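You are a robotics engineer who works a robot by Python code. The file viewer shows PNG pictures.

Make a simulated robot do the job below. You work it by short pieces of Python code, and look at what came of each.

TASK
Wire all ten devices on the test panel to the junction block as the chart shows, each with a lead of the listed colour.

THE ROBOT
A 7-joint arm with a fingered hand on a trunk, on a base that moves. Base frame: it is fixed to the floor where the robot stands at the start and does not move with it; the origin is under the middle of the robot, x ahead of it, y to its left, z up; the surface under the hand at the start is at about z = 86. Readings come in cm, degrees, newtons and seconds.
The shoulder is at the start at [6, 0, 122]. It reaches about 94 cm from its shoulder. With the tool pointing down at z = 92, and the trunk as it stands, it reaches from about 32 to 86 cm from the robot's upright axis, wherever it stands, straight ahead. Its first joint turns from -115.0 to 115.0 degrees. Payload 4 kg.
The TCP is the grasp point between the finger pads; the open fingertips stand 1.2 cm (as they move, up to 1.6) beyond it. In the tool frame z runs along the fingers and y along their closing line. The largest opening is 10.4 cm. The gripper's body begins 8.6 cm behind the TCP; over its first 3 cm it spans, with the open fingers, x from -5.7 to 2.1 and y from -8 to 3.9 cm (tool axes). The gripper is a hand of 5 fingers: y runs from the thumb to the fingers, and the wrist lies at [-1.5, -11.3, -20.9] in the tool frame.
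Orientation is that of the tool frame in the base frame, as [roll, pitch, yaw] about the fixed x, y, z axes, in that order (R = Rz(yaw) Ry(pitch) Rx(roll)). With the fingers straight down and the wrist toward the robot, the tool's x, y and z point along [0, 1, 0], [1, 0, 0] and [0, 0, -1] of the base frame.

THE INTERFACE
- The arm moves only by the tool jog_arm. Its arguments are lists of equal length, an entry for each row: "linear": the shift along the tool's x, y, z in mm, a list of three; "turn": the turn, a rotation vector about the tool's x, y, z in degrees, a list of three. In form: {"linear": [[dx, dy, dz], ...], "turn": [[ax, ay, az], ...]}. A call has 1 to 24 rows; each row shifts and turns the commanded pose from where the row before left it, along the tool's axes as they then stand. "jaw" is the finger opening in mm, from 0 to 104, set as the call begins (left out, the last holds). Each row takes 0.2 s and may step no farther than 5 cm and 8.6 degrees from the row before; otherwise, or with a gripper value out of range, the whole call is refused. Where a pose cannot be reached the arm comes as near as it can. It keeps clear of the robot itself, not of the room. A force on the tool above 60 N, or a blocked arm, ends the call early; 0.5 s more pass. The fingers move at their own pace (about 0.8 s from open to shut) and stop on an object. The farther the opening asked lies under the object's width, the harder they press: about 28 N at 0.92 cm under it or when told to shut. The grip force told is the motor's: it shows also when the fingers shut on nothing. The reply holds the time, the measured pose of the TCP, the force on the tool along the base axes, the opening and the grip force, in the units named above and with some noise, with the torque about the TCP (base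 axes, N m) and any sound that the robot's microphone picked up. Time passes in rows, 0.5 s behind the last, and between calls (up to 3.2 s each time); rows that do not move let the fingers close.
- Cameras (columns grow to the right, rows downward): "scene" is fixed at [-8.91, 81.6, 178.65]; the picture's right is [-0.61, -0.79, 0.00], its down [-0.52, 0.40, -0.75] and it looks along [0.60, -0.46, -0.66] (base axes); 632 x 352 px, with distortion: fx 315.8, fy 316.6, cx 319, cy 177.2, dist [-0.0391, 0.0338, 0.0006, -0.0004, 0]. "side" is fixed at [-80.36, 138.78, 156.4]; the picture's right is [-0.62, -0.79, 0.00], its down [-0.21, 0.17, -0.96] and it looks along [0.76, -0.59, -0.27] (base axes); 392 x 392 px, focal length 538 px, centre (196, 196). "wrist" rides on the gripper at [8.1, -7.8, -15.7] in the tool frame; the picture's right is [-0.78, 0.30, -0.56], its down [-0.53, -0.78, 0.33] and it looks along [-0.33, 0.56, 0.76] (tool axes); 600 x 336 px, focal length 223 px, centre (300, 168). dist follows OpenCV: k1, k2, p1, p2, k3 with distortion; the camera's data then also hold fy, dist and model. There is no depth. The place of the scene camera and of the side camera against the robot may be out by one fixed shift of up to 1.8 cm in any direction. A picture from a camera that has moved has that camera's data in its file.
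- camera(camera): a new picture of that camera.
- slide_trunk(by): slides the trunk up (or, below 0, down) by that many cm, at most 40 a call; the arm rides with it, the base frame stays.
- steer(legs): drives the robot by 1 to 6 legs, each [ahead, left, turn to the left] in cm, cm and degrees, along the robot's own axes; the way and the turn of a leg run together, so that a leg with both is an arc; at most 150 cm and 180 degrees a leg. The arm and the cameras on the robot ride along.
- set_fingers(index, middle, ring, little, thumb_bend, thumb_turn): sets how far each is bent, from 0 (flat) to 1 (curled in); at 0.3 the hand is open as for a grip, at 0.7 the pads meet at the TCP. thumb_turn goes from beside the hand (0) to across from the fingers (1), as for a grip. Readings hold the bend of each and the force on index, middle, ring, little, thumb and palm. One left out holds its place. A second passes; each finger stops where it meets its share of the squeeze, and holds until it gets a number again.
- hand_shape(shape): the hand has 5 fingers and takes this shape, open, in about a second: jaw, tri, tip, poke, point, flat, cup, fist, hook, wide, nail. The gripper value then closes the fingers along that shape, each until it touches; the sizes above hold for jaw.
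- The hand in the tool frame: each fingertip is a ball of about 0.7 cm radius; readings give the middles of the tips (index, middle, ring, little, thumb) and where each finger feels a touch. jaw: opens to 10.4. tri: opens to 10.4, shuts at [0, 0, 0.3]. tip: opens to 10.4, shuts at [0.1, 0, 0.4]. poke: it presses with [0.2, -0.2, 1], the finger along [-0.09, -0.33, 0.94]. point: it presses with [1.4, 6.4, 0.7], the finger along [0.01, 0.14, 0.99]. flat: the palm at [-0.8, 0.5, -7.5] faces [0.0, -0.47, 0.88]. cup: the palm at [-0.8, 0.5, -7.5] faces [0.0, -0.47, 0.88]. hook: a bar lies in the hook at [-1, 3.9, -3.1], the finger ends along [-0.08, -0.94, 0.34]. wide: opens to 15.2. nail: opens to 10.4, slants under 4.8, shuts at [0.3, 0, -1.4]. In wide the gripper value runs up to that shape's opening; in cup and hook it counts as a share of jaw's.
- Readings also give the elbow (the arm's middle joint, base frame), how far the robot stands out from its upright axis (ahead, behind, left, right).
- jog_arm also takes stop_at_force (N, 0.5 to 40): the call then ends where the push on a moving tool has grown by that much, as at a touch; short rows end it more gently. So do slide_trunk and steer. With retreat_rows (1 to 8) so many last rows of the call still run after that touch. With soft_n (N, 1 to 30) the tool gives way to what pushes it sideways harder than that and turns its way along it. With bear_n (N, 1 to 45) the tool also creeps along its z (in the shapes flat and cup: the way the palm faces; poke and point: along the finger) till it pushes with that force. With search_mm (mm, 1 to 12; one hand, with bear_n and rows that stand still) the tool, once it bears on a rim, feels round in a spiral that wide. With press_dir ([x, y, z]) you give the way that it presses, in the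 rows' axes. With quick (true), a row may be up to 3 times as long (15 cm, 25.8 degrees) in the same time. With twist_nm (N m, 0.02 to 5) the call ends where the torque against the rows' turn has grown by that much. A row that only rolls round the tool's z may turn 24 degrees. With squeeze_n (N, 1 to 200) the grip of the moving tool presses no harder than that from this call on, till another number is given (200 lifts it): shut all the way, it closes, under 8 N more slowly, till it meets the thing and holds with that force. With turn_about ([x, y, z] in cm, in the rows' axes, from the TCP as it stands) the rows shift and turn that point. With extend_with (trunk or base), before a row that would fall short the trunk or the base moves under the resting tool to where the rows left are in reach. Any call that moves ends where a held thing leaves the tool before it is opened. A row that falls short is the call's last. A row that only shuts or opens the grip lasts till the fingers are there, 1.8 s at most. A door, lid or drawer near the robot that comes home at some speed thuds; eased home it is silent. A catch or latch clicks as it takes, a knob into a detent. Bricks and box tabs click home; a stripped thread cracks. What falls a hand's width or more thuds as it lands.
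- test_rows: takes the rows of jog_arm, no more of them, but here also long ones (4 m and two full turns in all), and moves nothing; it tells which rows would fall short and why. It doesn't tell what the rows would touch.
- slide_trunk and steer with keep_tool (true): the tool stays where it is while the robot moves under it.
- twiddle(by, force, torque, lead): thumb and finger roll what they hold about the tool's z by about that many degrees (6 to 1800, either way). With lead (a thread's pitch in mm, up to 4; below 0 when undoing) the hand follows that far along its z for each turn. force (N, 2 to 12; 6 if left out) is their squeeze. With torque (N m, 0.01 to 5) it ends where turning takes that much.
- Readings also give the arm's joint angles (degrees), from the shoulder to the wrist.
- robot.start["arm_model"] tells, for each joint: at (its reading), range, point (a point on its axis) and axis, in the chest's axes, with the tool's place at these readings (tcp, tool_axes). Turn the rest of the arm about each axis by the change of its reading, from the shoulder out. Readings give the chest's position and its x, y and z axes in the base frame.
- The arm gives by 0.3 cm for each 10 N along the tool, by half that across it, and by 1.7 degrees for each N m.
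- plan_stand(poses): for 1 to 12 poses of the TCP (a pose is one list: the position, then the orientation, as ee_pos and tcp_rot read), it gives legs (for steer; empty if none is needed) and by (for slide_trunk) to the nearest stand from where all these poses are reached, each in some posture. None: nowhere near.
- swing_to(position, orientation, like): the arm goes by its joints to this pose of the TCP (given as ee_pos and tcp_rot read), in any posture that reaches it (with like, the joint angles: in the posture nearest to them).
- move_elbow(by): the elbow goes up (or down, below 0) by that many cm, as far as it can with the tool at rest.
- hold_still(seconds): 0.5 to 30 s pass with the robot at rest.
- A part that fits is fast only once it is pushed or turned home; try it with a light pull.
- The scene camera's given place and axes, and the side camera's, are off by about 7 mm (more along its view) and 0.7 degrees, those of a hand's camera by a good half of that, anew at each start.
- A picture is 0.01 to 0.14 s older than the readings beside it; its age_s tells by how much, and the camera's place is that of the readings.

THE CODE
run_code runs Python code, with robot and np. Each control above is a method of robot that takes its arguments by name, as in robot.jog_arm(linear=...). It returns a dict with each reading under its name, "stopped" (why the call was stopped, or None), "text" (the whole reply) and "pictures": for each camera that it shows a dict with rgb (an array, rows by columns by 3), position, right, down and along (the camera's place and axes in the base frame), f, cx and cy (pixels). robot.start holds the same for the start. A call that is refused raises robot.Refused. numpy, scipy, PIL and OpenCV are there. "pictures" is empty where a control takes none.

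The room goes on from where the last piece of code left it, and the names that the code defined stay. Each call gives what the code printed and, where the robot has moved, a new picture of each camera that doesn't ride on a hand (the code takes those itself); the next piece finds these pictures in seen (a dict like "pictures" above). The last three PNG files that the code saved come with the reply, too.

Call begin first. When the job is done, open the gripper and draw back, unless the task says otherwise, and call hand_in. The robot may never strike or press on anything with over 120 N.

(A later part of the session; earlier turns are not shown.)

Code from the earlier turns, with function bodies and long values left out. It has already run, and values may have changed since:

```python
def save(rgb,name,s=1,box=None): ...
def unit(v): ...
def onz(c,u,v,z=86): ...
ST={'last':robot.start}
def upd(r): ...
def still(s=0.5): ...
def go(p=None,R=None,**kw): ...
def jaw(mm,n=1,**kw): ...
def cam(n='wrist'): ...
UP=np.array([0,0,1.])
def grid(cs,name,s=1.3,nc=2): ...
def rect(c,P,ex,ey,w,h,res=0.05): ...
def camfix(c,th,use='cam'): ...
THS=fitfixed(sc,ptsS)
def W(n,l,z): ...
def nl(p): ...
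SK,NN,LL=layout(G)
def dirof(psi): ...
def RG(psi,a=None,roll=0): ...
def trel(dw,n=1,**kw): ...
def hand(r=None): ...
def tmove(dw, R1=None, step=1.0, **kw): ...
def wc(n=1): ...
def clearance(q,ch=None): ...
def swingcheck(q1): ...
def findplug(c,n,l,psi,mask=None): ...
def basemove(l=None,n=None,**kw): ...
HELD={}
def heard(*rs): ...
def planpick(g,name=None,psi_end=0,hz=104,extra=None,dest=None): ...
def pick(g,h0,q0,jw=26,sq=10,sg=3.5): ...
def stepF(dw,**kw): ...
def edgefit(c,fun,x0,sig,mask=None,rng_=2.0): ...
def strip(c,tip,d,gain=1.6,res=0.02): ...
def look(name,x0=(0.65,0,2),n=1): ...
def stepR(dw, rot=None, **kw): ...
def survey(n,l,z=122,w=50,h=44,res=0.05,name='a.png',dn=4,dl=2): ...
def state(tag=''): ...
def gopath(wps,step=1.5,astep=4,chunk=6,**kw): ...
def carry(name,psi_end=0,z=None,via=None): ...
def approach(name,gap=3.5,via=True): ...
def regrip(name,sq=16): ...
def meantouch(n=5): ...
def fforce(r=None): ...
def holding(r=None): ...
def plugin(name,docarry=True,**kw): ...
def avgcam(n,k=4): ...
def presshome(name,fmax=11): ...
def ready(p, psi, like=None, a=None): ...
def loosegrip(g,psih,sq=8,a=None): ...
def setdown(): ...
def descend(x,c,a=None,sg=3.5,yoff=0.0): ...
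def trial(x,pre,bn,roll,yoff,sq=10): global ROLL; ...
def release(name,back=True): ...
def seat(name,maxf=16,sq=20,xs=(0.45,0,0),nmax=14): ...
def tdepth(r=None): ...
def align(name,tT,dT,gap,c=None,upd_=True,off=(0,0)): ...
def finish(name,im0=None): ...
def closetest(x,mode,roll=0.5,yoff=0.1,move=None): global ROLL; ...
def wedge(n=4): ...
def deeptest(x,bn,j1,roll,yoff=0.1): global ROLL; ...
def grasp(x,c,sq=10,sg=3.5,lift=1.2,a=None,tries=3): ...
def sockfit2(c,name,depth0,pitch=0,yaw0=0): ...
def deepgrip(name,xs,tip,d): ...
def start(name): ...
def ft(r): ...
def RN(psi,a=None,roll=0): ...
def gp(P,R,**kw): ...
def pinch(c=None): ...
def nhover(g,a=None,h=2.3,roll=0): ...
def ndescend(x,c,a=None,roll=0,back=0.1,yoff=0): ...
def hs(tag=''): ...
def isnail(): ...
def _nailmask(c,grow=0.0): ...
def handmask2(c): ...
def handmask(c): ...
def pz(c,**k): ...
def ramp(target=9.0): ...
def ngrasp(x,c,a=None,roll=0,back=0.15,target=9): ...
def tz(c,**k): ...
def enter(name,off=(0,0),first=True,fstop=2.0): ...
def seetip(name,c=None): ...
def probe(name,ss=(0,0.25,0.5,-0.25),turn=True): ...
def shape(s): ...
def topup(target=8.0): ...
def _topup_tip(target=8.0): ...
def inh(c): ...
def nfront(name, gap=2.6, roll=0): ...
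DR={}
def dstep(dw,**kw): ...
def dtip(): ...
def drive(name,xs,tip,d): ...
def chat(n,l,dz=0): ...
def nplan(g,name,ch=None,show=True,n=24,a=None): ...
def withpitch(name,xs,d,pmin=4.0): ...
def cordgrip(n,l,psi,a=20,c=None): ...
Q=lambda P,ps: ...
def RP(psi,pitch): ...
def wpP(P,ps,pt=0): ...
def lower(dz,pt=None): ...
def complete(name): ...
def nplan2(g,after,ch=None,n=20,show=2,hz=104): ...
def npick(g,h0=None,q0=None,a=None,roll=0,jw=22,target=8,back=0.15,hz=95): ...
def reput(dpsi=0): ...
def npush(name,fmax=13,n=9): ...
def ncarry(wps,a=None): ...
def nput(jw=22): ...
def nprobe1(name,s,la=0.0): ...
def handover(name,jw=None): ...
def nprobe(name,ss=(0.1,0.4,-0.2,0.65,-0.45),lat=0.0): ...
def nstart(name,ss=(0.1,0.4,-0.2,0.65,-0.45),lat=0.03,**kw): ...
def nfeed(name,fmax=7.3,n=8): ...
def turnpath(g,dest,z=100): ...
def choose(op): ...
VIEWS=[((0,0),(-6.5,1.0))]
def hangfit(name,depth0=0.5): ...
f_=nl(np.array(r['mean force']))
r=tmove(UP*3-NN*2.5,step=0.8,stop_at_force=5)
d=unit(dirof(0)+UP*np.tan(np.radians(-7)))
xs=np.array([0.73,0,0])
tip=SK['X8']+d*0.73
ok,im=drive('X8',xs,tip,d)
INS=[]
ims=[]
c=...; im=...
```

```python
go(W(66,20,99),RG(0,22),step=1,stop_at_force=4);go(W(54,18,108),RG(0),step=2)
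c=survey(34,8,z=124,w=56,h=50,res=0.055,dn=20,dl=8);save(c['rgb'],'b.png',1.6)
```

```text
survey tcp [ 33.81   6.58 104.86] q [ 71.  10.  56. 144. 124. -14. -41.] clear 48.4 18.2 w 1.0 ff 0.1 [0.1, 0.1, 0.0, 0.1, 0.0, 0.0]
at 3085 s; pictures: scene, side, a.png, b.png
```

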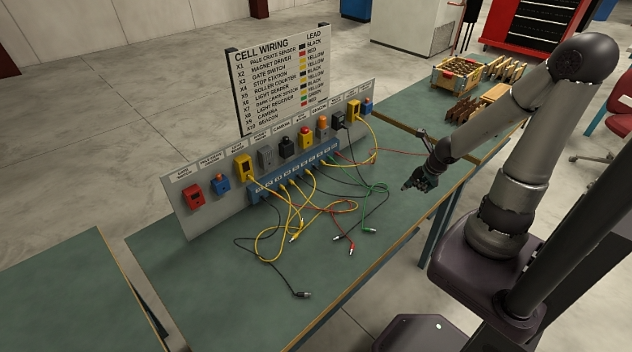

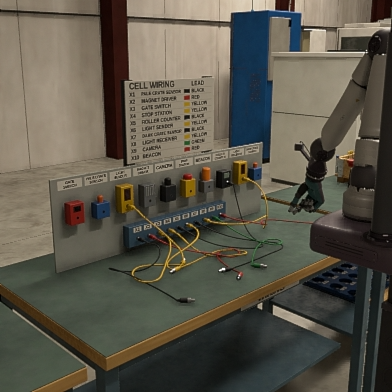

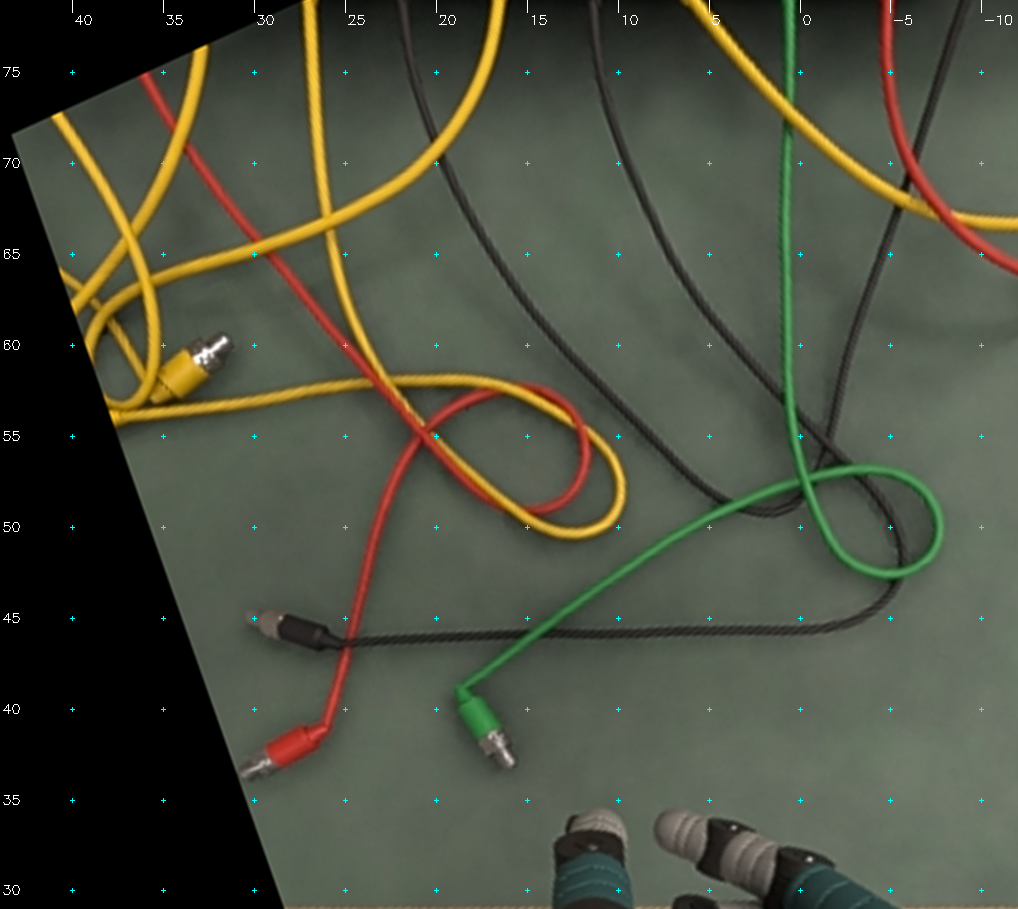

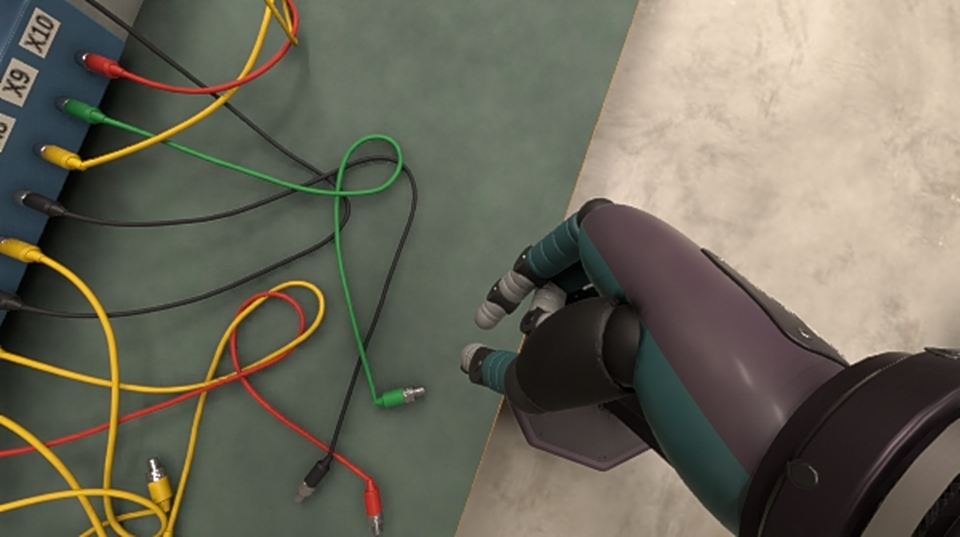

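```python
x1,f=findplug(c,39.3,17.4,-149);print(x1,f)
go(W(44,14,116),RG(40),step=2.5);basemove(l=10,n=-2.6)
g=(x1[0],x1[1],x1[2]+360);after=turnpath(g,(52,18,108),z=102)
h0,op=nplan2(g,after,n=24,show=3,hz=110);o=choose(op);print(swingcheck(o['q0']))
ok=npick(g,h0,o['q0'],a=29,jw=21,back=0.1);print(ok)
if ok:
    ok=ncarry(after[:-1],a=29);r=upd(robot.move_elbow(by=6))
    ok=ok and ncarry(after[-1:],a=29);state()
```

```text
[  39.5    17.58 -149.12] 0.18486000885839393
base [ -2.52   9.91   0.12 121.77] None
   [ 24.  55.  48.  80.  -5.  97. -85.] -> [ 22.  61.  70. 106.  81. -98.  -1.] {'margin': 17.06, 'err': 0.0, 'arm': 21.24, 'hand': 0.03, 'elbow': 127.71, 'trav': 216.18, 'score': 35.68}
   [   6.   46.   17.   80.   12.   98. -101.] -> [-67.  48. -54. 106. 164. -36. -40.] {'margin': 0.0, 'err': 0.03, 'arm': 22.92, 'hand': 0.03, 'elbow': 131.91, 'trav': 318.62, 'score': 6.07}
   [  35.   79.   84.   80.  148. -105.  120.] -> [-10. 137. 147. 107. 138. 115.  96.] {'margin': 0.0, 'err': 1.45, 'arm': 1.77, 'hand': 0.03, 'elbow': 94.1, 'trav': 331.57, 'score': -757.8}
(np.float64(29.58804022942735), np.float64(19.361230421166134), np.float64(109.99863975390734), np.float64(46.400794451223746))
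over tcp [40.33 18.2  93.67] q [ 21.  70.  42.  80. -13.  78. -93.] clear 25.4 8.6 w 2.16 ff 0.1 [0.0, 0.0, 0.0, 0.0, 0.0, 0.0]  
plug [ 39.67  17.61 212.29] 0.186
touch [39.37 17.52 86.8 ] stopped in row 8: th [0.0, 0.0, 0.1, 0.1, 0.0, 0.0] None
  bear z [39.41 17.51 86.79] w 2.04 ff 0.0 [1.5, 0.0, 0.0, 0.0, 2.7, 0.1] touch [[-0.29, 2.09, -0.82], None, None, None, [-0.26, -1.99, -0.7]] F [-0.2 -0.   2.8]  
  shut z [39.38 17.45 86.8 ] w 0.96 ff 4.9 [7.5, 0.0, 0.0, 0.0, 5.9, 0.0] touch [[0.37, 0.75, -1.22], None, None, None, [0.35, -0.76, -1.49]] F [-0.1  0.   2.8]  
  lift z [39.34 17.6  87.61] w 0.87 ff 7.9 [7.6, 0.0, 0.0, 0.0, 7.4, 0.0] touch [[0.28, 0.56, -1.38], None, None, None, [0.39, -0.79, -1.5]] F [ 0.1 -0.2 -0.2]  
  in hand [ 3.08 -0.26  0.23] [ 0.87 -0.04  0.49] [ 0.19  0.01 -2.57] [ 0.   -0.01  0.  ]
True
 carry [39.6 17.4 94. ] w 0.87 7.5 F [ 0.1  0.3 -0.4] clear [26.   7.6]
 carry [ 41.9  17.8 102.1] w 0.8 6.9 F [0.3 0.2 0.6] clear [33.9 15.7]
 carry [ 44.5  17.7 102.1] w 0.85 7.2 F [1.  0.4 0.2] clear [36.8 15.3]
 carry [ 46.9  17.7 102.3] w 0.85 7.1 F [ 2.1 -0.4 -0.6] clear [35.5 15.7]
 carry [ 49.7  18.1 105.2] w 0.85 7.3 F [ 0.4  0.5 -0.2] clear [37.4 18.5]
 carry [ 52.  18. 108.] w 0.81 7.4 F [-0.8 -0.2  0.2] clear [39.1 21.4]
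 tcp [ 52.52  17.9  106.61] q [ 14.  50.  56. 106.  92. -85.  -1.] clear 39.1 21.4 w 0.81 ff 7.8 [7.4, 0.1, 0.0, 0.0, 7.2, 0.0]
at 3133 s; pictures: scene, side, a.png
```

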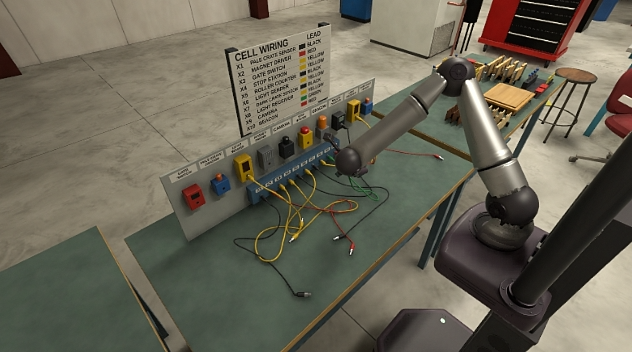

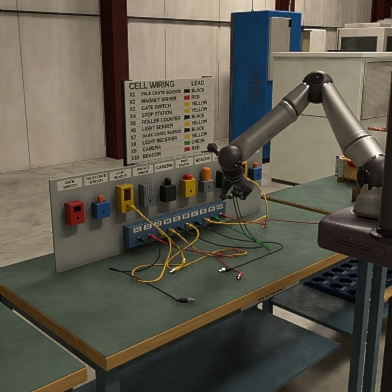

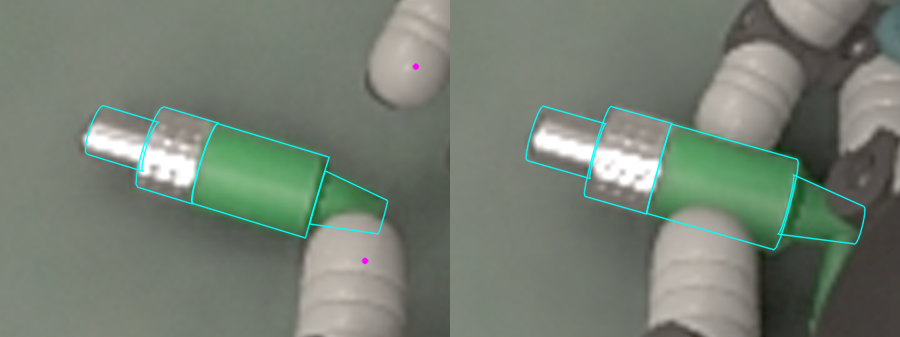

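```python
def nstart(name,lat=0.02,s0=0.1):
    im0=nfront(name)
    if im0 is None: return False
    ims=[im0];still();f00=nl(np.array(ST['last']['mean force']));todo=[s0+0.3,s0-0.3,s0+0.55,s0-0.55,s0+0.8];s=s0;ok=False
    for k in range(6):
        ok,i1=nprobe_(name,s,lat);ims+=i1
        f_=nl(np.array(ST['last']['mean force']))-f00
        if not holding(): break
        if ok:
            ok,i2=nfeed(name);ims+=i2
            if ok or not holding(): break
            f_=nl(np.array(ST['last']['mean force']))-f00
            print('  stuck on the rim');bias=HELD['depth']-0.08;dstep(NN*-0.45);DR['p']=DR['p']-NN*bias
        dstep(NN*-0.65)
        if not todo: break
        ratio=f_[2]/max(-f_[0],1)
        if k==0 and ratio>0.07: todo=[s0-0.3,s0-0.55,s0+0.3,s0-0.8,s0+0.55]
        elif k==0 and ratio<-0.07: todo=[s0+0.3,s0+0.55,s0-0.3,s0+0.8,s0-0.55]
        s=round(todo.pop(0),2)
    grid(ims,'a.png',1,3);print('started',ok);return ok
def nprobe_(name,s,la):
    v=dtip()-(DR['p']+DR['cam']);v=unit(v-NN*(v@NN));u=np.cross(v,NN);u*=np.sign(u@LL)
    for it in range(3):
        dw=SK[name]+v*s+u*la-NN*0.35-dtip()
        if it and np.linalg.norm(dw)<0.07: break
        n=int(np.ceil(np.linalg.norm(dw)/0.6));trel(dw,n);DR['p']=DR['p']+dw;still();c=wc(2);inh(c)
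    f0=nl(np.array(ST['last']['mean force']));f_=f0;log=[]
    for i in range(8):
        df=f_-f0 if f0[0]-f_[0]>1.2 else np.zeros(3)
        r,f_=dstep(NN*0.15+LL*np.clip(df[1]*0.07,-0.1,0.1)+UP*np.clip(df[2]*0.07,-0.1,0.1))
        if f0[0]-f_[0]>0.8: log.append((f_-f0).round(1).tolist())
        if f0[0]-f_[0]>3.0 or r['stopped'] or not holding(): break
    c=wc(2);t,d=inh(c);e=nl(dtip()-SK[name]);e[0]+=0.02*f_[0]
    print('  probe',s,'steps',i+1,'tip',e,'across %.2f'%((dtip()-SK[name])@u),'yaw %.1f'%np.degrees(nl(DR['R']@d)[1]),log,r['finger forces'][0],r['gripper_width'])
    return holding() and e[0]>0.25,[tz(c,gain=1.6,half=50,s=4)]
def withpitch(name,xs,d,add=2.0):
    pt=np.clip(np.degrees(np.arcsin(d[2])),-6,10)+add;d2=unit(dirof(xs[2])+UP*np.tan(np.radians(pt)));return SK[name]+d2*xs[0],d2
basemove(l=18,n=-2.6)
ok=ncarry([((62,23,108),0),((68,22.2,105),0)],a=29)
if ok: ok=nstart('camera');state()
```

```text
base [ -2.71  18.19   0.14 121.77] None
 carry [ 62.   23.2 107.9] w 0.82 7.8 F [ 0.7  0.4 -0.5] clear [32.6 14.8]
 carry [ 68.1  22.1 105. ] w 0.82 7.8 F [-0.4  0.  -0.6] clear [27.5  8.8]
  front: tip [-3.31  0.11 -0.08] yaw 0.1 F [-0.2 -0.1 -0.4] 5.3
 loc [('camera', 0.73), ('stop', 0.97)] shift [-0.13  0.02 -0.12] res 0.5
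  front: tip [-2.61 -0.02  0.14] yaw -0.7 F [-0.2 -0.3 -0.2] 5.2
  probe 0.1 steps 7 tip [ 0.46 -0.08 -0.14] across -0.02 yaw 0.4 [[-2.2, -0.3, -0.4], [-2.8, 0.2, -0.2], [-4.7, -0.8, -0.2]] 9.6 0.92
  feed: pinch [-2.62 -0.12 -0.1 ] tip [ 0.58 -0.08 -0.04] yaw 1.4 F [-4.83 -1.47 -0.63] 9.5 8.8 0.91 
  feed: pinch [-2.49 -0.17 -0.  ] tip [ 0.68 -0.12  0.03] yaw 2.5 F [-6.21 -0.52 -0.46] 9.5 9.7 0.91 
  feed: pinch [-2.36 -0.25  0.07] tip [ 0.76 -0.14  0.04] yaw 2.5 F [-8.02  0.19 -0.71] 9.6 9.9 0.92 
started True
 tcp [ 75.15  21.67 102.87] q [  5.  72.  46.  53.  86. -78. -30.] clear 21.9 2.0 w 0.92 ff 10.1 [9.6, 0.0, 0.1, 0.1, 9.9, 0.0]
at 3155 s; pictures: scene, side, a.png
```

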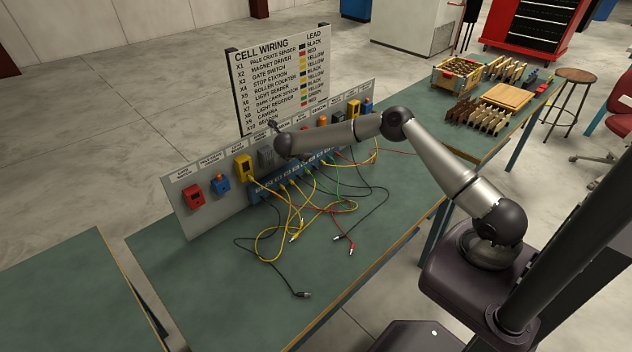

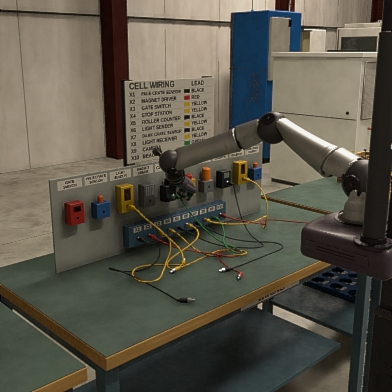

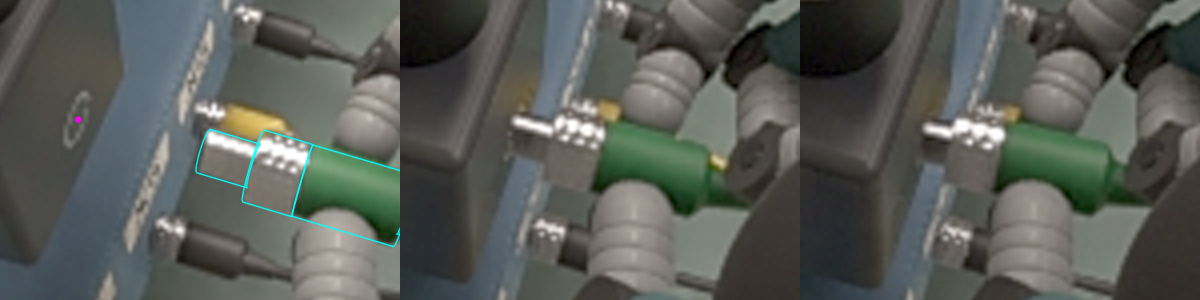

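```python
ok=complete('camera')
```

```text
open [0.1, 0.0, 0.1, 0.1, 0.1, 0.0] 2.16 None 
   hang: views [0.64 0.02 4.76] [ 0.61 -0.    4.24] pitch -1.5 yaw 4.1 -> [0.61 0.02 4.06]
   deep grip w 0.99 [11.4, 0.1, 0.0, 0.0, 10.5, 0.0] (array([0.25, 0.22]), array([0.29, 0.14])) [-0.39 -0.32 -0.35]
   seen [ 0.57  0.   -0.8 ] pinch [-2.77 -0.09 -0.14] | push 0.24 [-9.6  -1.03 -0.11] 20.7  
   seen [0.64 0.06 3.96] pinch [-2.62 -0.22 -0.21] | push 0.0 [-9.34 -0.71 -0.18] 20.1  
no sockets
   seen [ 0.61 -0.01  0.1 ] pinch [-2.69 -0.2  -0.23] | push 0.24 [-12.48  -0.38  -0.28] 20.2  
no sockets
   seen [ 0.76 -0.03 -2.09] pinch [-2.5  -0.12 -0.25] | push 0.24 [-10.88   0.38   0.3 ] 19.5 snap 
no sockets
   seen [ 1.18  0.04 -0.41] pinch [-2.16 -0.05 -0.06] | push 0.2 [-14.17   0.05  -0.23] 20.1  
 released; depth fit [1.14 0.03 0.  ]   
RESULT camera True
 tcp [ 71.95  21.96 107.28] q [  8.  63.  46.  67.  85. -79. -20.] clear 26.1 5.4 w 2.75 ff 0.1 [0.0, 0.0, 0.0, 0.0, 0.0, 0.0]
at 3194 s; pictures: scene, side, b.png, a.png
```

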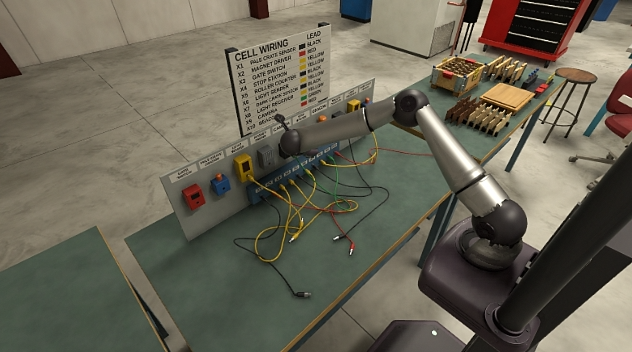

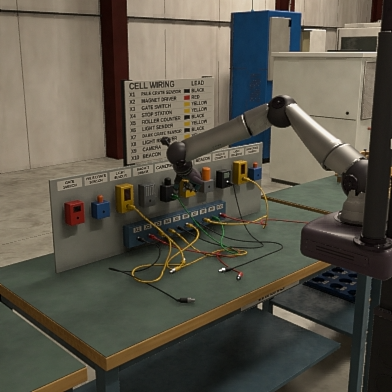

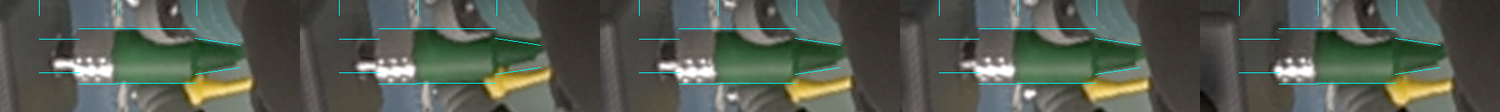

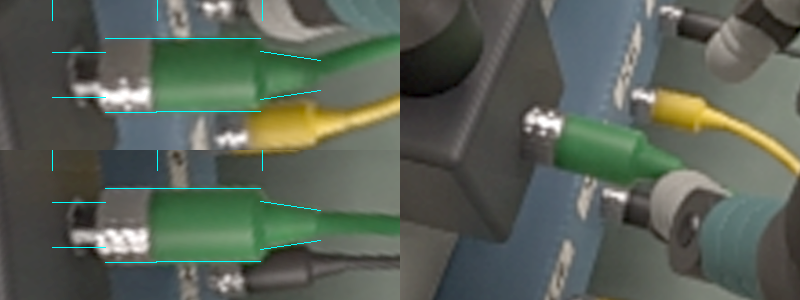

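```python
go(W(62,22,113),RG(0),step=2);go(W(50,18,116),RG(0),step=2.5)
c=survey(35,8,z=126,w=60,h=50,res=0.055,dn=19,dl=6);save(c['rgb'],'b.png',1.6)
```

```text
survey tcp [ 34.83   6.2  106.92] q [100.  24.  80. 138. 118. -27. -48.] clear 49.0 20.2 w 2.75 ff 0.0 [0.0, 0.0, 0.1, 0.0, 0.1, 0.0]
at 3200 s; pictures: scene, side, a.png, b.png
```

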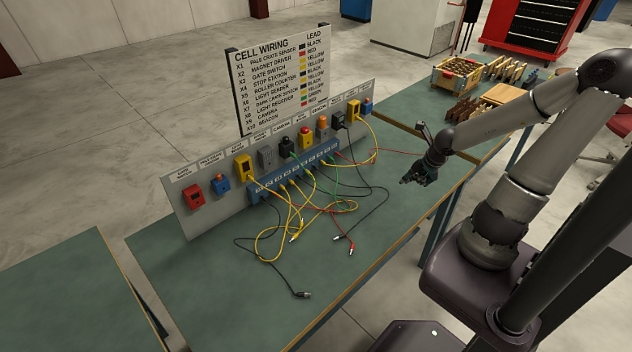

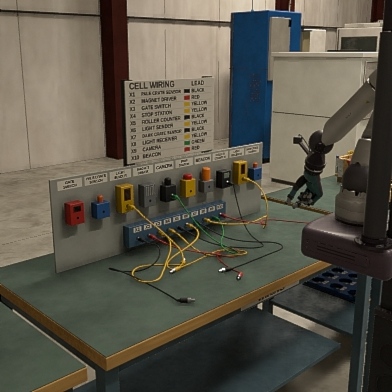

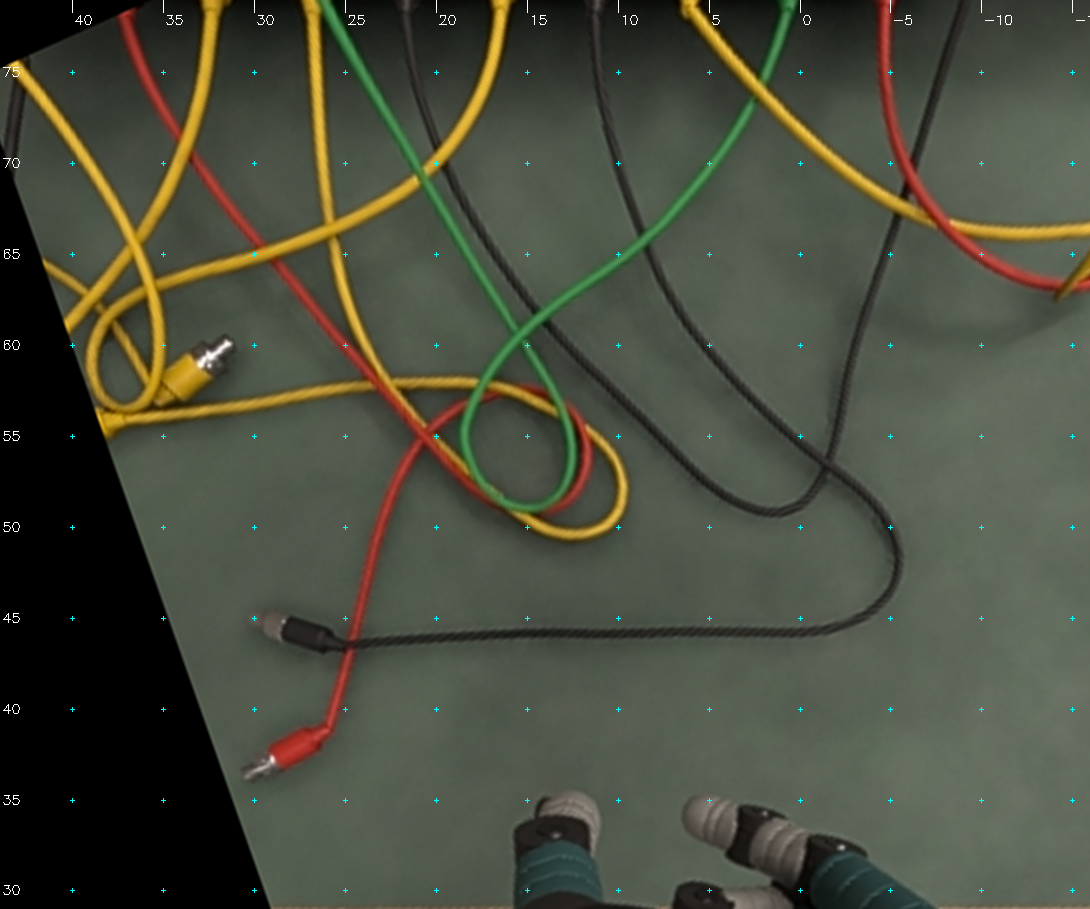

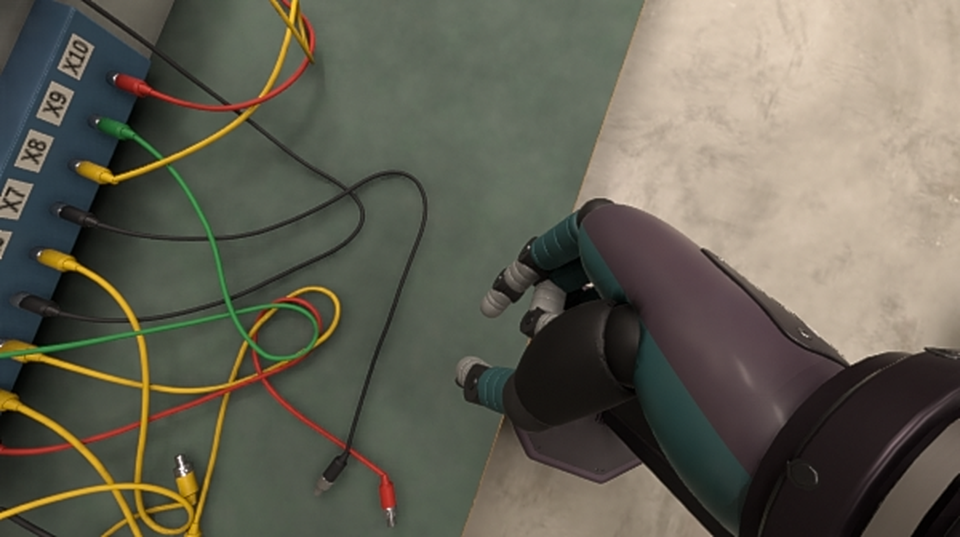

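```python
go(W(46,18,116),RG(30),step=2.5);basemove(l=-36,n=-3.3)
c=survey(36,-40,z=124,w=56,h=50,res=0.06,dn=19,dl=14);save(c['rgb'],'b.png',1.6)
x1,f=findplug(c,44.6,-41.4,180);print(x1,f)
g=tuple(x1);after=turnpath(g,(46,-30,106),z=102)
h0,op=nplan2(g,after,n=24,show=3,hz=112)
```

```text
base [ -3.5  -35.87  -0.47 121.9 ] None
survey tcp [ 31.04 -41.58 104.81] q [ 80.   7.  66. 147. 131. -12. -46.] clear 47.1 16.9 w 2.75 ff 0.0 [0.0, 0.0, 0.1, 0.0, 0.0, 0.0]  
[ 44.77 -41.3  179.11] 0.19942751383047266
   [ 41.  59.  48.  67.  -1.  99. -76.] -> [  26.   65.   74.  117.   78. -102.    6.] {'margin': 12.97, 'err': 0.0, 'arm': 17.4, 'hand': 0.03, 'elbow': 125.59, 'trav': 219.35, 'score': 28.95}
   [ 28.  52.  20.  67.  16. 101. -89.] -> [-74.  48. -57. 117. 164. -28. -37.] {'margin': 0.0, 'err': 0.08, 'arm': 18.85, 'hand': 0.03, 'elbow': 129.19, 'trav': 330.19, 'score': -20.43}
   [  50.   82.   89.   67.  146. -106.  128.] -> [-11. 146. 147. 119. 131. 115.  91.] {'margin': 0.0, 'err': 1.4, 'arm': 1.67, 'hand': 0.03, 'elbow': 92.08, 'trav': 335.2, 'score': -734.93}
at 3208 s; pictures: scene, side, a.png, b.png
```

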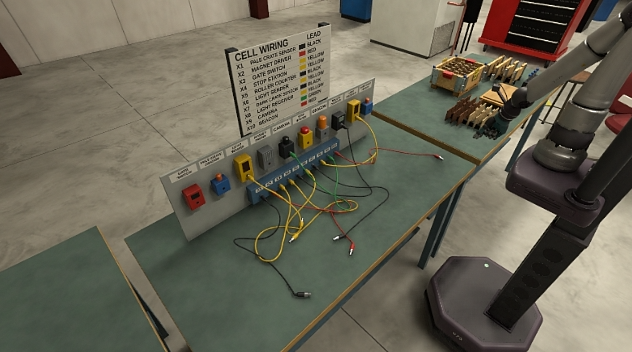

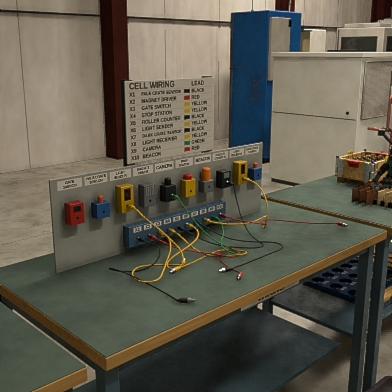

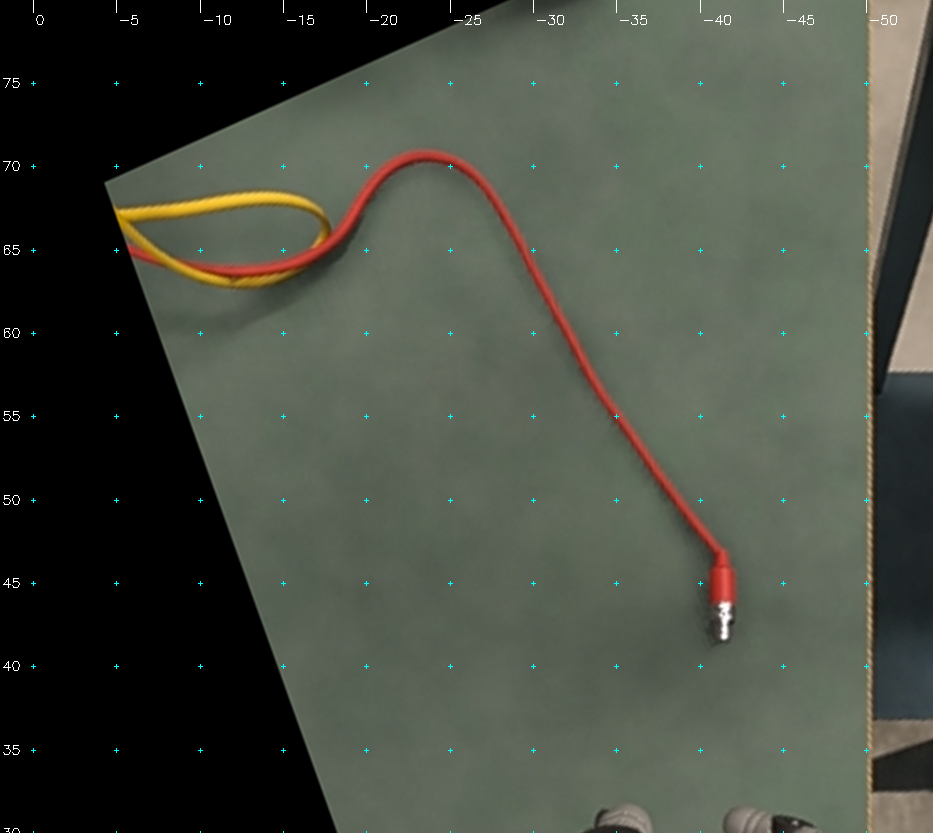

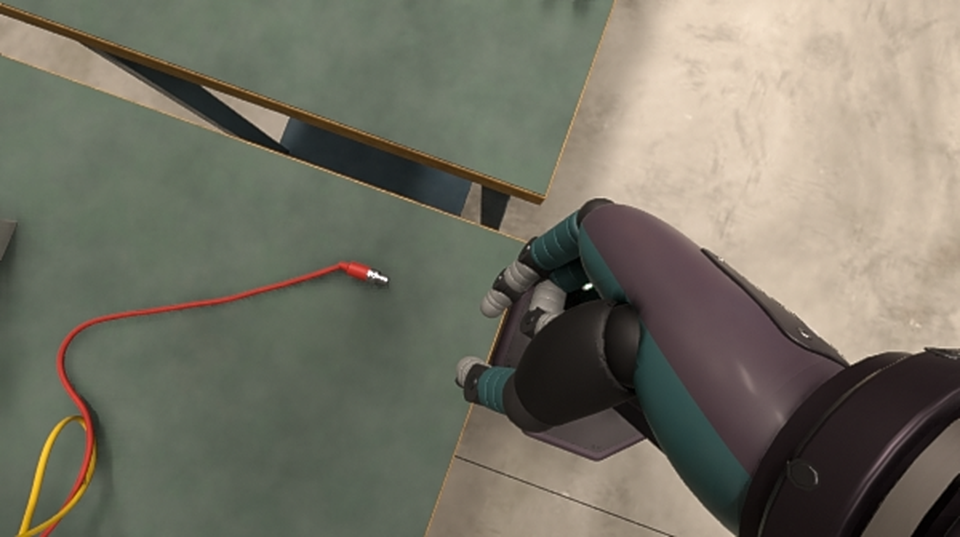

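```python
sc=camfix(cam('scene'),THS)
for uv in((447,122),(462,98),(478,132),(433,85),(470,75)): print(uv,nl(onz(sc,*uv,z=88)).round(0),nl(onz(sc,*uv,z=97)).round(0))
o=choose(op);q0=np.array(ST['last']['joint angles'])
print([nl(clearance(q0+(o['q0']-q0)*t)[3][5]).round(0).tolist() for t in np.linspace(0,1,5)],swingcheck(o['q0']))
ok=npick(g,h0,o['q0'],a=25,jw=21,back=0.1);print(ok)
if ok:
    ok=ncarry(after[:-1],a=25);r=upd(robot.move_elbow(by=6))
    ok=ok and ncarry(after[-1:],a=25);state()
```

```text
(447, 122) [ 57. -72.  88.] [ 51. -56.  97.]
(462, 98) [  65. -104.   88.] [ 58. -86.  97.]
(478, 132) [ 40. -74.  88.] [ 36. -59.  97.]
(433, 85) [  87. -107.   88.] [ 78. -88.  97.]
(470, 75) [  77. -141.   88.] [  69. -119.   97.]
[[21.0, -41.0, 127.0], [31.0, -44.0, 130.0], [41.0, -47.0, 133.0], [50.0, -51.0, 132.0], [58.0, -53.0, 128.0]] (np.float64(38.197741205239005), np.float64(16.86718588799748), np.float64(104.96507783696352), np.float64(50.52623759703707))
over tcp [ 45.8  -41.45  93.51] q [ 40.  72.  41.  72.  -9.  76. -90.] clear 25.5 8.6 w 2.14 ff 0.0 [0.0, 0.0, 0.0, 0.0, 0.0, 0.0]  
plug [ 44.57 -41.19 180.97] 0.178
touch [ 44.5  -41.27  86.86] stopped in row 8: th [0.1, 0.0, 0.0, 0.1, 0.6, 0.0] [None, None, None, None, [-0.24, -2.17, -0.65]]
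  bear z [ 44.49 -41.31  86.63] w 2.18 ff 0.1 [0.8, 0.0, 0.1, 0.0, 3.4, 0.1] touch [[-0.38, 2.09, -0.77], None, None, None, [-0.2, -2.07, -0.83]] F [ 0.1 -0.2  2.8]  
  shut z [ 44.5  -41.3   86.62] w 0.97 ff 4.7 [8.0, 0.1, 0.0, 0.0, 7.0, 0.1] touch [[0.31, 0.76, -1.21], None, None, None, [0.28, -0.96, -1.46]] F [-0.3 -0.4  3.2]  
  lift z [ 44.57 -41.32  87.62] w 0.85 ff 5.7 [6.8, 0.0, 0.1, 0.1, 6.7, 0.0] touch [[0.33, 0.64, -1.27], None, None, None, [0.27, -0.82, -1.48]] F [-0.2  0.2 -0.3]  
  in hand [ 3.3  -0.32  0.03] [ 0.91 -0.05  0.42] [ 0.03 -0.18 -2.46] [ 0.   -0.01  0.  ]
True
 carry [ 44.7 -41.4  93.9] w 0.85 6.7 F [ 0.4 -0.5  0.5] clear [24.9  7.6]
 carry [ 45.1 -38.4 102.2] w 0.85 6.6 F [-0.2 -0.8 -1.4] clear [33.6 15.7]
 carry [ 45.5 -35.7 101.9] w 0.83 5.6 F [-0.1  0.  -0.1] clear [34.6 15.8]
 carry [ 45.7 -32.7 103. ] w 0.83 5.4 F [-0.5  0.1  0.5] clear [36.4 16.7]
 carry [ 46.  -30.1 105.9] w 0.9 6.9 F [ 0.1 -0.5 -0.5] clear [41.4 19.8]
 tcp [ 46.38 -30.21 104.5 ] q [ 12.  42.  49. 115.  98. -76.   1.] clear 41.4 19.8 w 0.9 ff 6.1 [6.9, 0.0, 0.0, 0.1, 7.1, 0.0]
at 3249 s; pictures: scene, side, a.png
```

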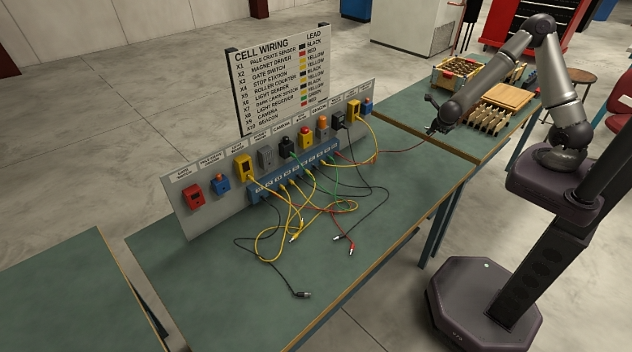

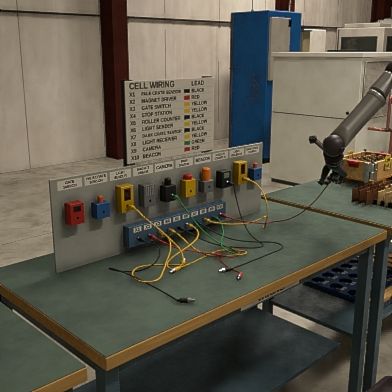

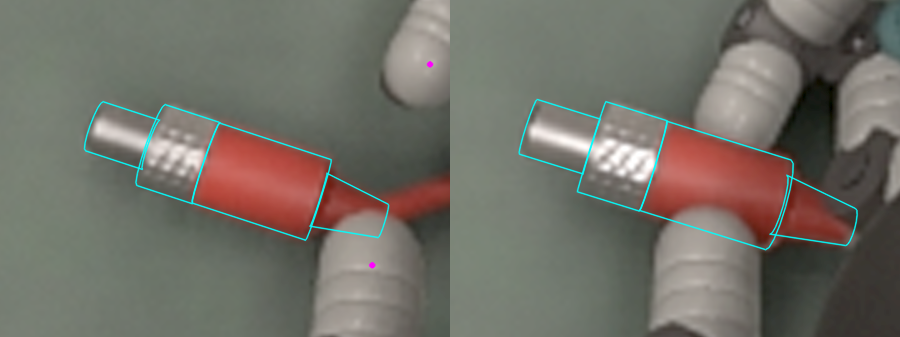

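```python
ok=ncarry([((47,-30,113),0)],a=25)
basemove(l=-18,n=-3);hs();basemove(l=-2,n=-2.6);hs()
ok=ncarry([((58,4,111),0),((68,2.5,105.5),0)],a=25)
if ok: ok=nstart('beacon');state()
```

```text
carry [ 46.9 -30.  113.1] w 0.9 7.0 F [ 0.3  0.1 -0.6] clear [46.7 26.9]
base [ -2.94 -17.96  -0.39 121.87] None
 z [ 47.42 -11.91 113.02] w 0.86 ff 6.0 [6.1, 0.0, 0.0, 0.0, 6.1, 0.0] touch [[0.26, 0.67, -1.28], None, None, None, [0.28, -0.78, -1.54]] F [-0.2  0.5 -1.3]  
base [ -2.55  -1.92  -0.4  121.9 ] None
 z [ 47.75   4.18 112.98] w 0.86 ff 6.1 [6.2, 0.1, 0.0, 0.0, 6.2, 0.0] touch [[0.28, 0.68, -1.25], None, None, None, [0.34, -0.84, -1.5]] F [ 0.5  0.8 -0.6]  
 carry [ 58.    3.8 111.2] w 0.86 6.1 F [0.2 0.3 0.3] clear [35.5 18.7]
 carry [ 67.8   2.5 105.3] w 0.86 6.0 F [-0.5  1.3 -0.8] clear [27.2  8.7]
  front: tip [-3.1   0.16  0.  ] yaw 1.4 F [ 0.1 -0.3 -0.7] 5.4
 loc [('beacon', 0.97)] shift [0.05 0.02 0.  ] res 0.1
  front: tip [-2.51  0.12  0.01] yaw 0.4 F [-0.1 -0.1  0. ] 5.5
  probe 0.1 steps 6 tip [ 0.34  0.07 -0.12] across 0.11 yaw 2.6 [[-2.1, 0.6, -0.2], [-3.8, 0.3, -0.4]] 9.0 0.86
  feed: pinch [-2.9  -0.14 -0.09] tip [ 0.46  0.15 -0.02] yaw 3.7 F [-5.28 -0.65 -0.22] 9.6 9.3 0.83 
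  feed: pinch [-2.77 -0.15  0.01] tip [0.57 0.18 0.06] yaw 4.7 F [-6.17 -0.61 -0.4 ] 9.6 9.4 0.82 
  feed: pinch [-2.64 -0.18  0.09] tip [0.66 0.18 0.06] yaw 5.5 F [-7.04 -0.22 -0.26] 9.8 9.9 0.82 
started True
 tcp [ 74.88   2.14 102.95] q [  0.  72.  40.  47.  95. -80. -36.] clear 21.2 1.8 w 0.82 ff 10.4 [9.8, 0.0, 0.0, 0.1, 9.9, 0.0]
at 3274 s; pictures: scene, side, a.png
```

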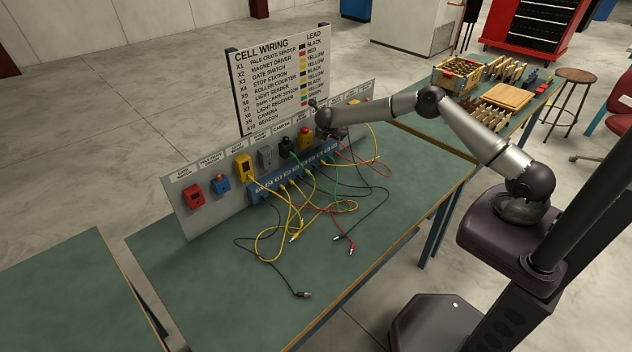

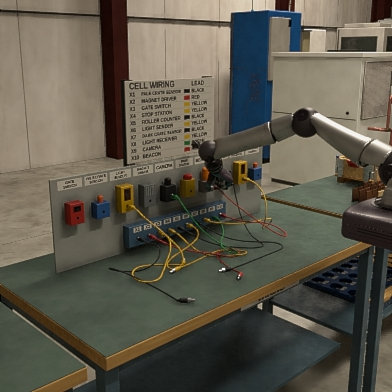

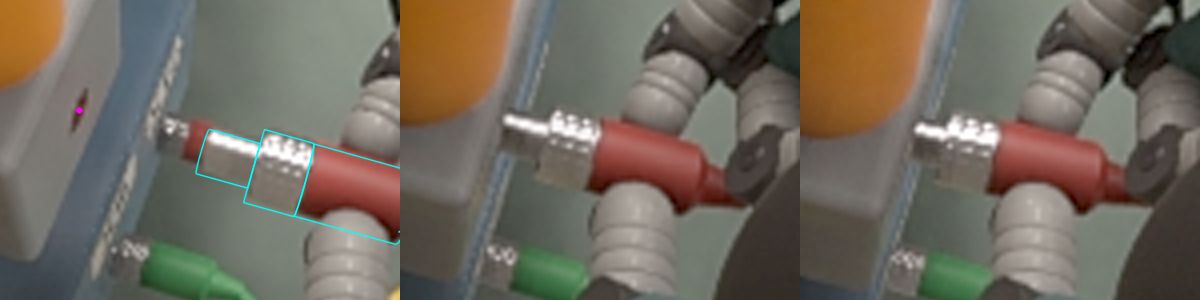

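```python
ok=complete('beacon')
```

```text
open [0.0, 0.1, 0.0, 0.0, 0.0, 0.1] 2.08 None 
no sockets
   hang: views [0.63 0.05 0.39] [ 0.66 -0.07  2.19] pitch 5.8 yaw 2.6 -> [0.65 0.05 2.63]
no sockets
   deep grip w 0.75 [5.5, 0.0, 0.1, 0.0, 4.3, 0.0] (array([-0.28, -0.73]), array([ 0.31, -0.04])) [-2.5  -0.03 -0.01]
no sockets
no sockets
   seen [ 0.86 -0.05  6.91] pinch [-2.92  0.02 -0.51] | push 0.0 [-4.67 -1.12 -1.75] 14.4  
no sockets
   seen [ 0.96 -0.04  6.91] pinch [-2.82  0.04 -0.6 ] | push 0.0 [-5.49 -1.11 -1.18] 14.8  
no sockets
   seen [0.93 0.03 5.24] pinch [-2.79  0.15 -0.84] | push 0.0 [-4.14 -1.66 -0.7 ] 15.4  
no sockets
   seen [0.79 0.05 5.24] pinch [-2.92  0.16 -0.88] | push 0.0 [-4.88 -1.47  0.36] 3.2  
no sockets
   seen [ 0.79 -0.03  5.63] pinch [-2.92  0.1  -0.8 ] | push 0.0 [-4.56 -1.   -0.05] 4.2  
no sockets
   too askew [ 0.81 -0.04  2.67]
RESULT beacon False
 tcp [ 74.02   2.73 103.6 ] q [ -3.  72.  38.  50.  93. -83. -18.] clear 21.6 2.6 w 0.48 ff 20.6 [4.1, 0.0, 0.0, 0.1, 15.8, 0.0]
at 3307 s; pictures: scene, side, b.png, a.png
```

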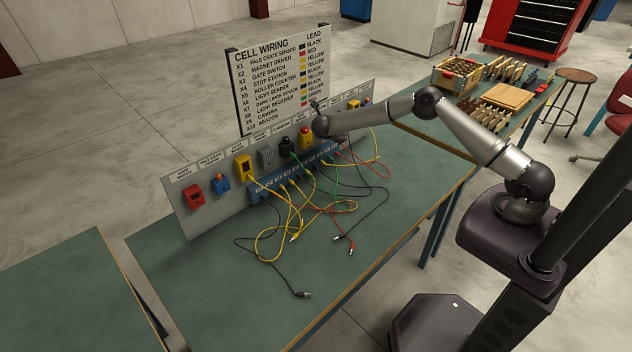

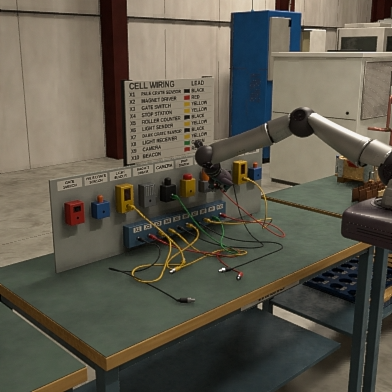

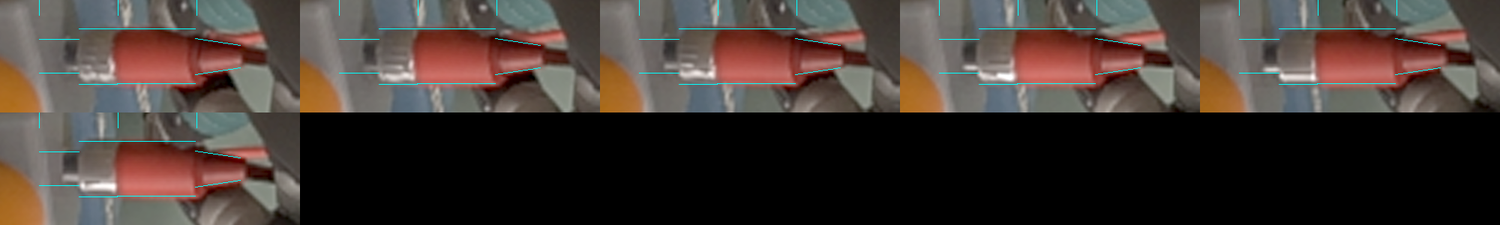

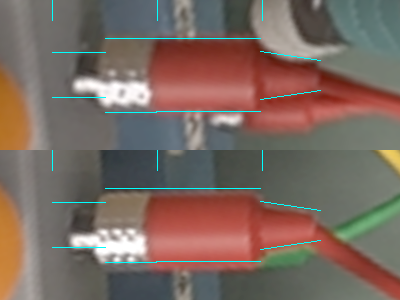

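```python
r=still();hand();f_=nl(np.array(r['mean force']));trel(NN*min(f_[0]+1,0)*0.04)
jaw(24,4);r=tmove(UP*3.5-NN*2,step=0.8,stop_at_force=5);print(r['stopped'])
basemove(l=8,n=-2.4,keep_tool=True)
VIEWS[0]=((2.5,0.5),(-6.5,1.0))
xs,tip,d,ims=hangfit('beacon',0.7);save(np.hstack(ims),'a.png')
VIEWS[0]=((0,0),(-6.5,1.0));c=wc(2);save(c['rgb'],'b.png',1.6)
```

```text
w 0.47 ff 19.6 [4.3, 0.0, 0.0, 0.0, 15.4, 0.0] tips [0.16, 0.36, 0.19] [-0.76, -0.28, -5.84] [0.18, -0.41, -0.03] F [-3.29 -0.62 -0.85] 
None
base [ -2.27   7.85  -0.42 121.82] None
no sockets
   hang: views [-0.3  -0.02  2.96] [0.06 0.02 5.66] pitch 6.3 yaw 6.2 -> [-0.2  -0.06  5.43]
at 3322 s; pictures: scene, side, a.png, b.png
```

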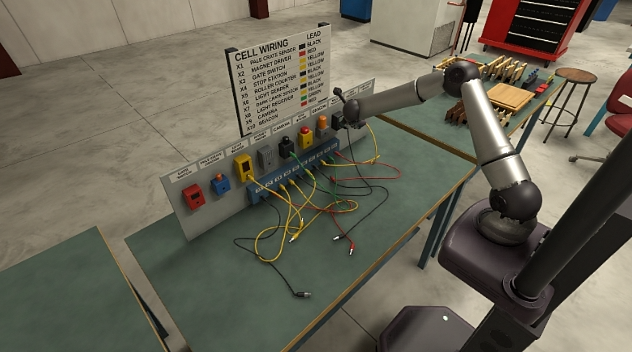

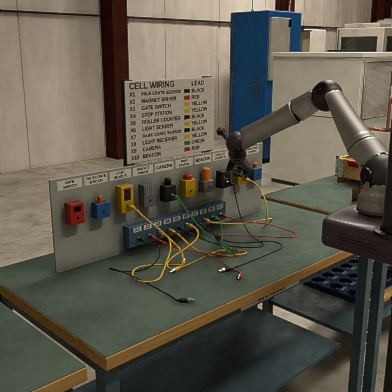

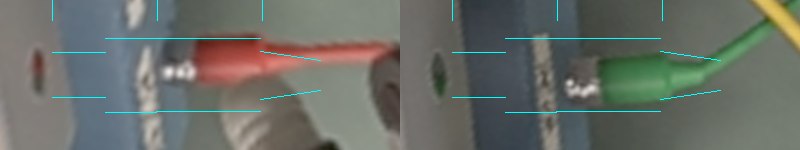

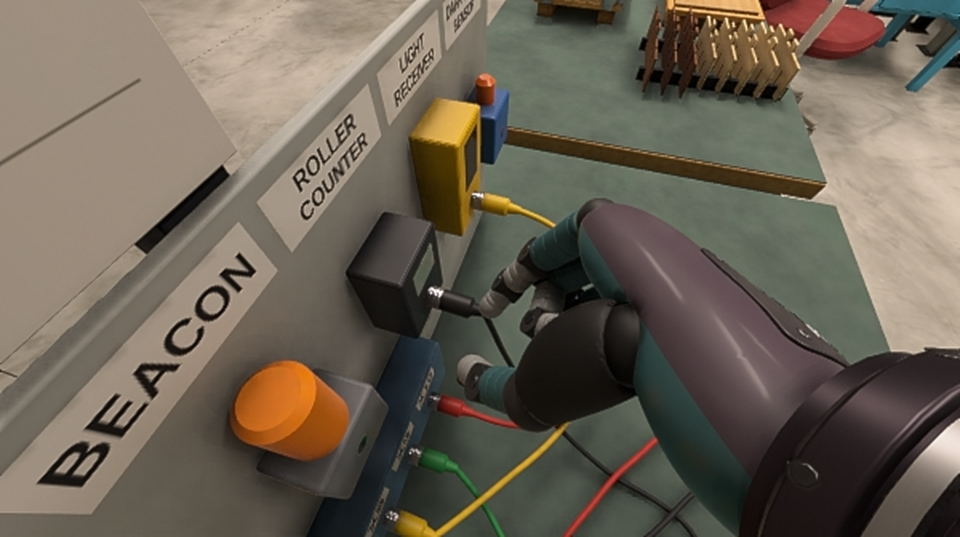

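```python
go(W(60,0,114),RG(0),step=2);go(W(50,2,116),RG(0),step=2.5)
c=survey(44,0,z=126,w=56,h=44,res=0.05,dn=16,dl=2);save(c['rgb'],'b.png',1.6)
```

```text
survey tcp [ 42.76  -2.56 106.83] q [ 67.  24.  56. 127. 124. -28. -46.] clear 47.5 20.2 w 2.57 ff 0.2 [0.1, 0.0, 0.1, 0.1, 0.0, 0.1]
at 3328 s; pictures: scene, side, a.png, b.png
```

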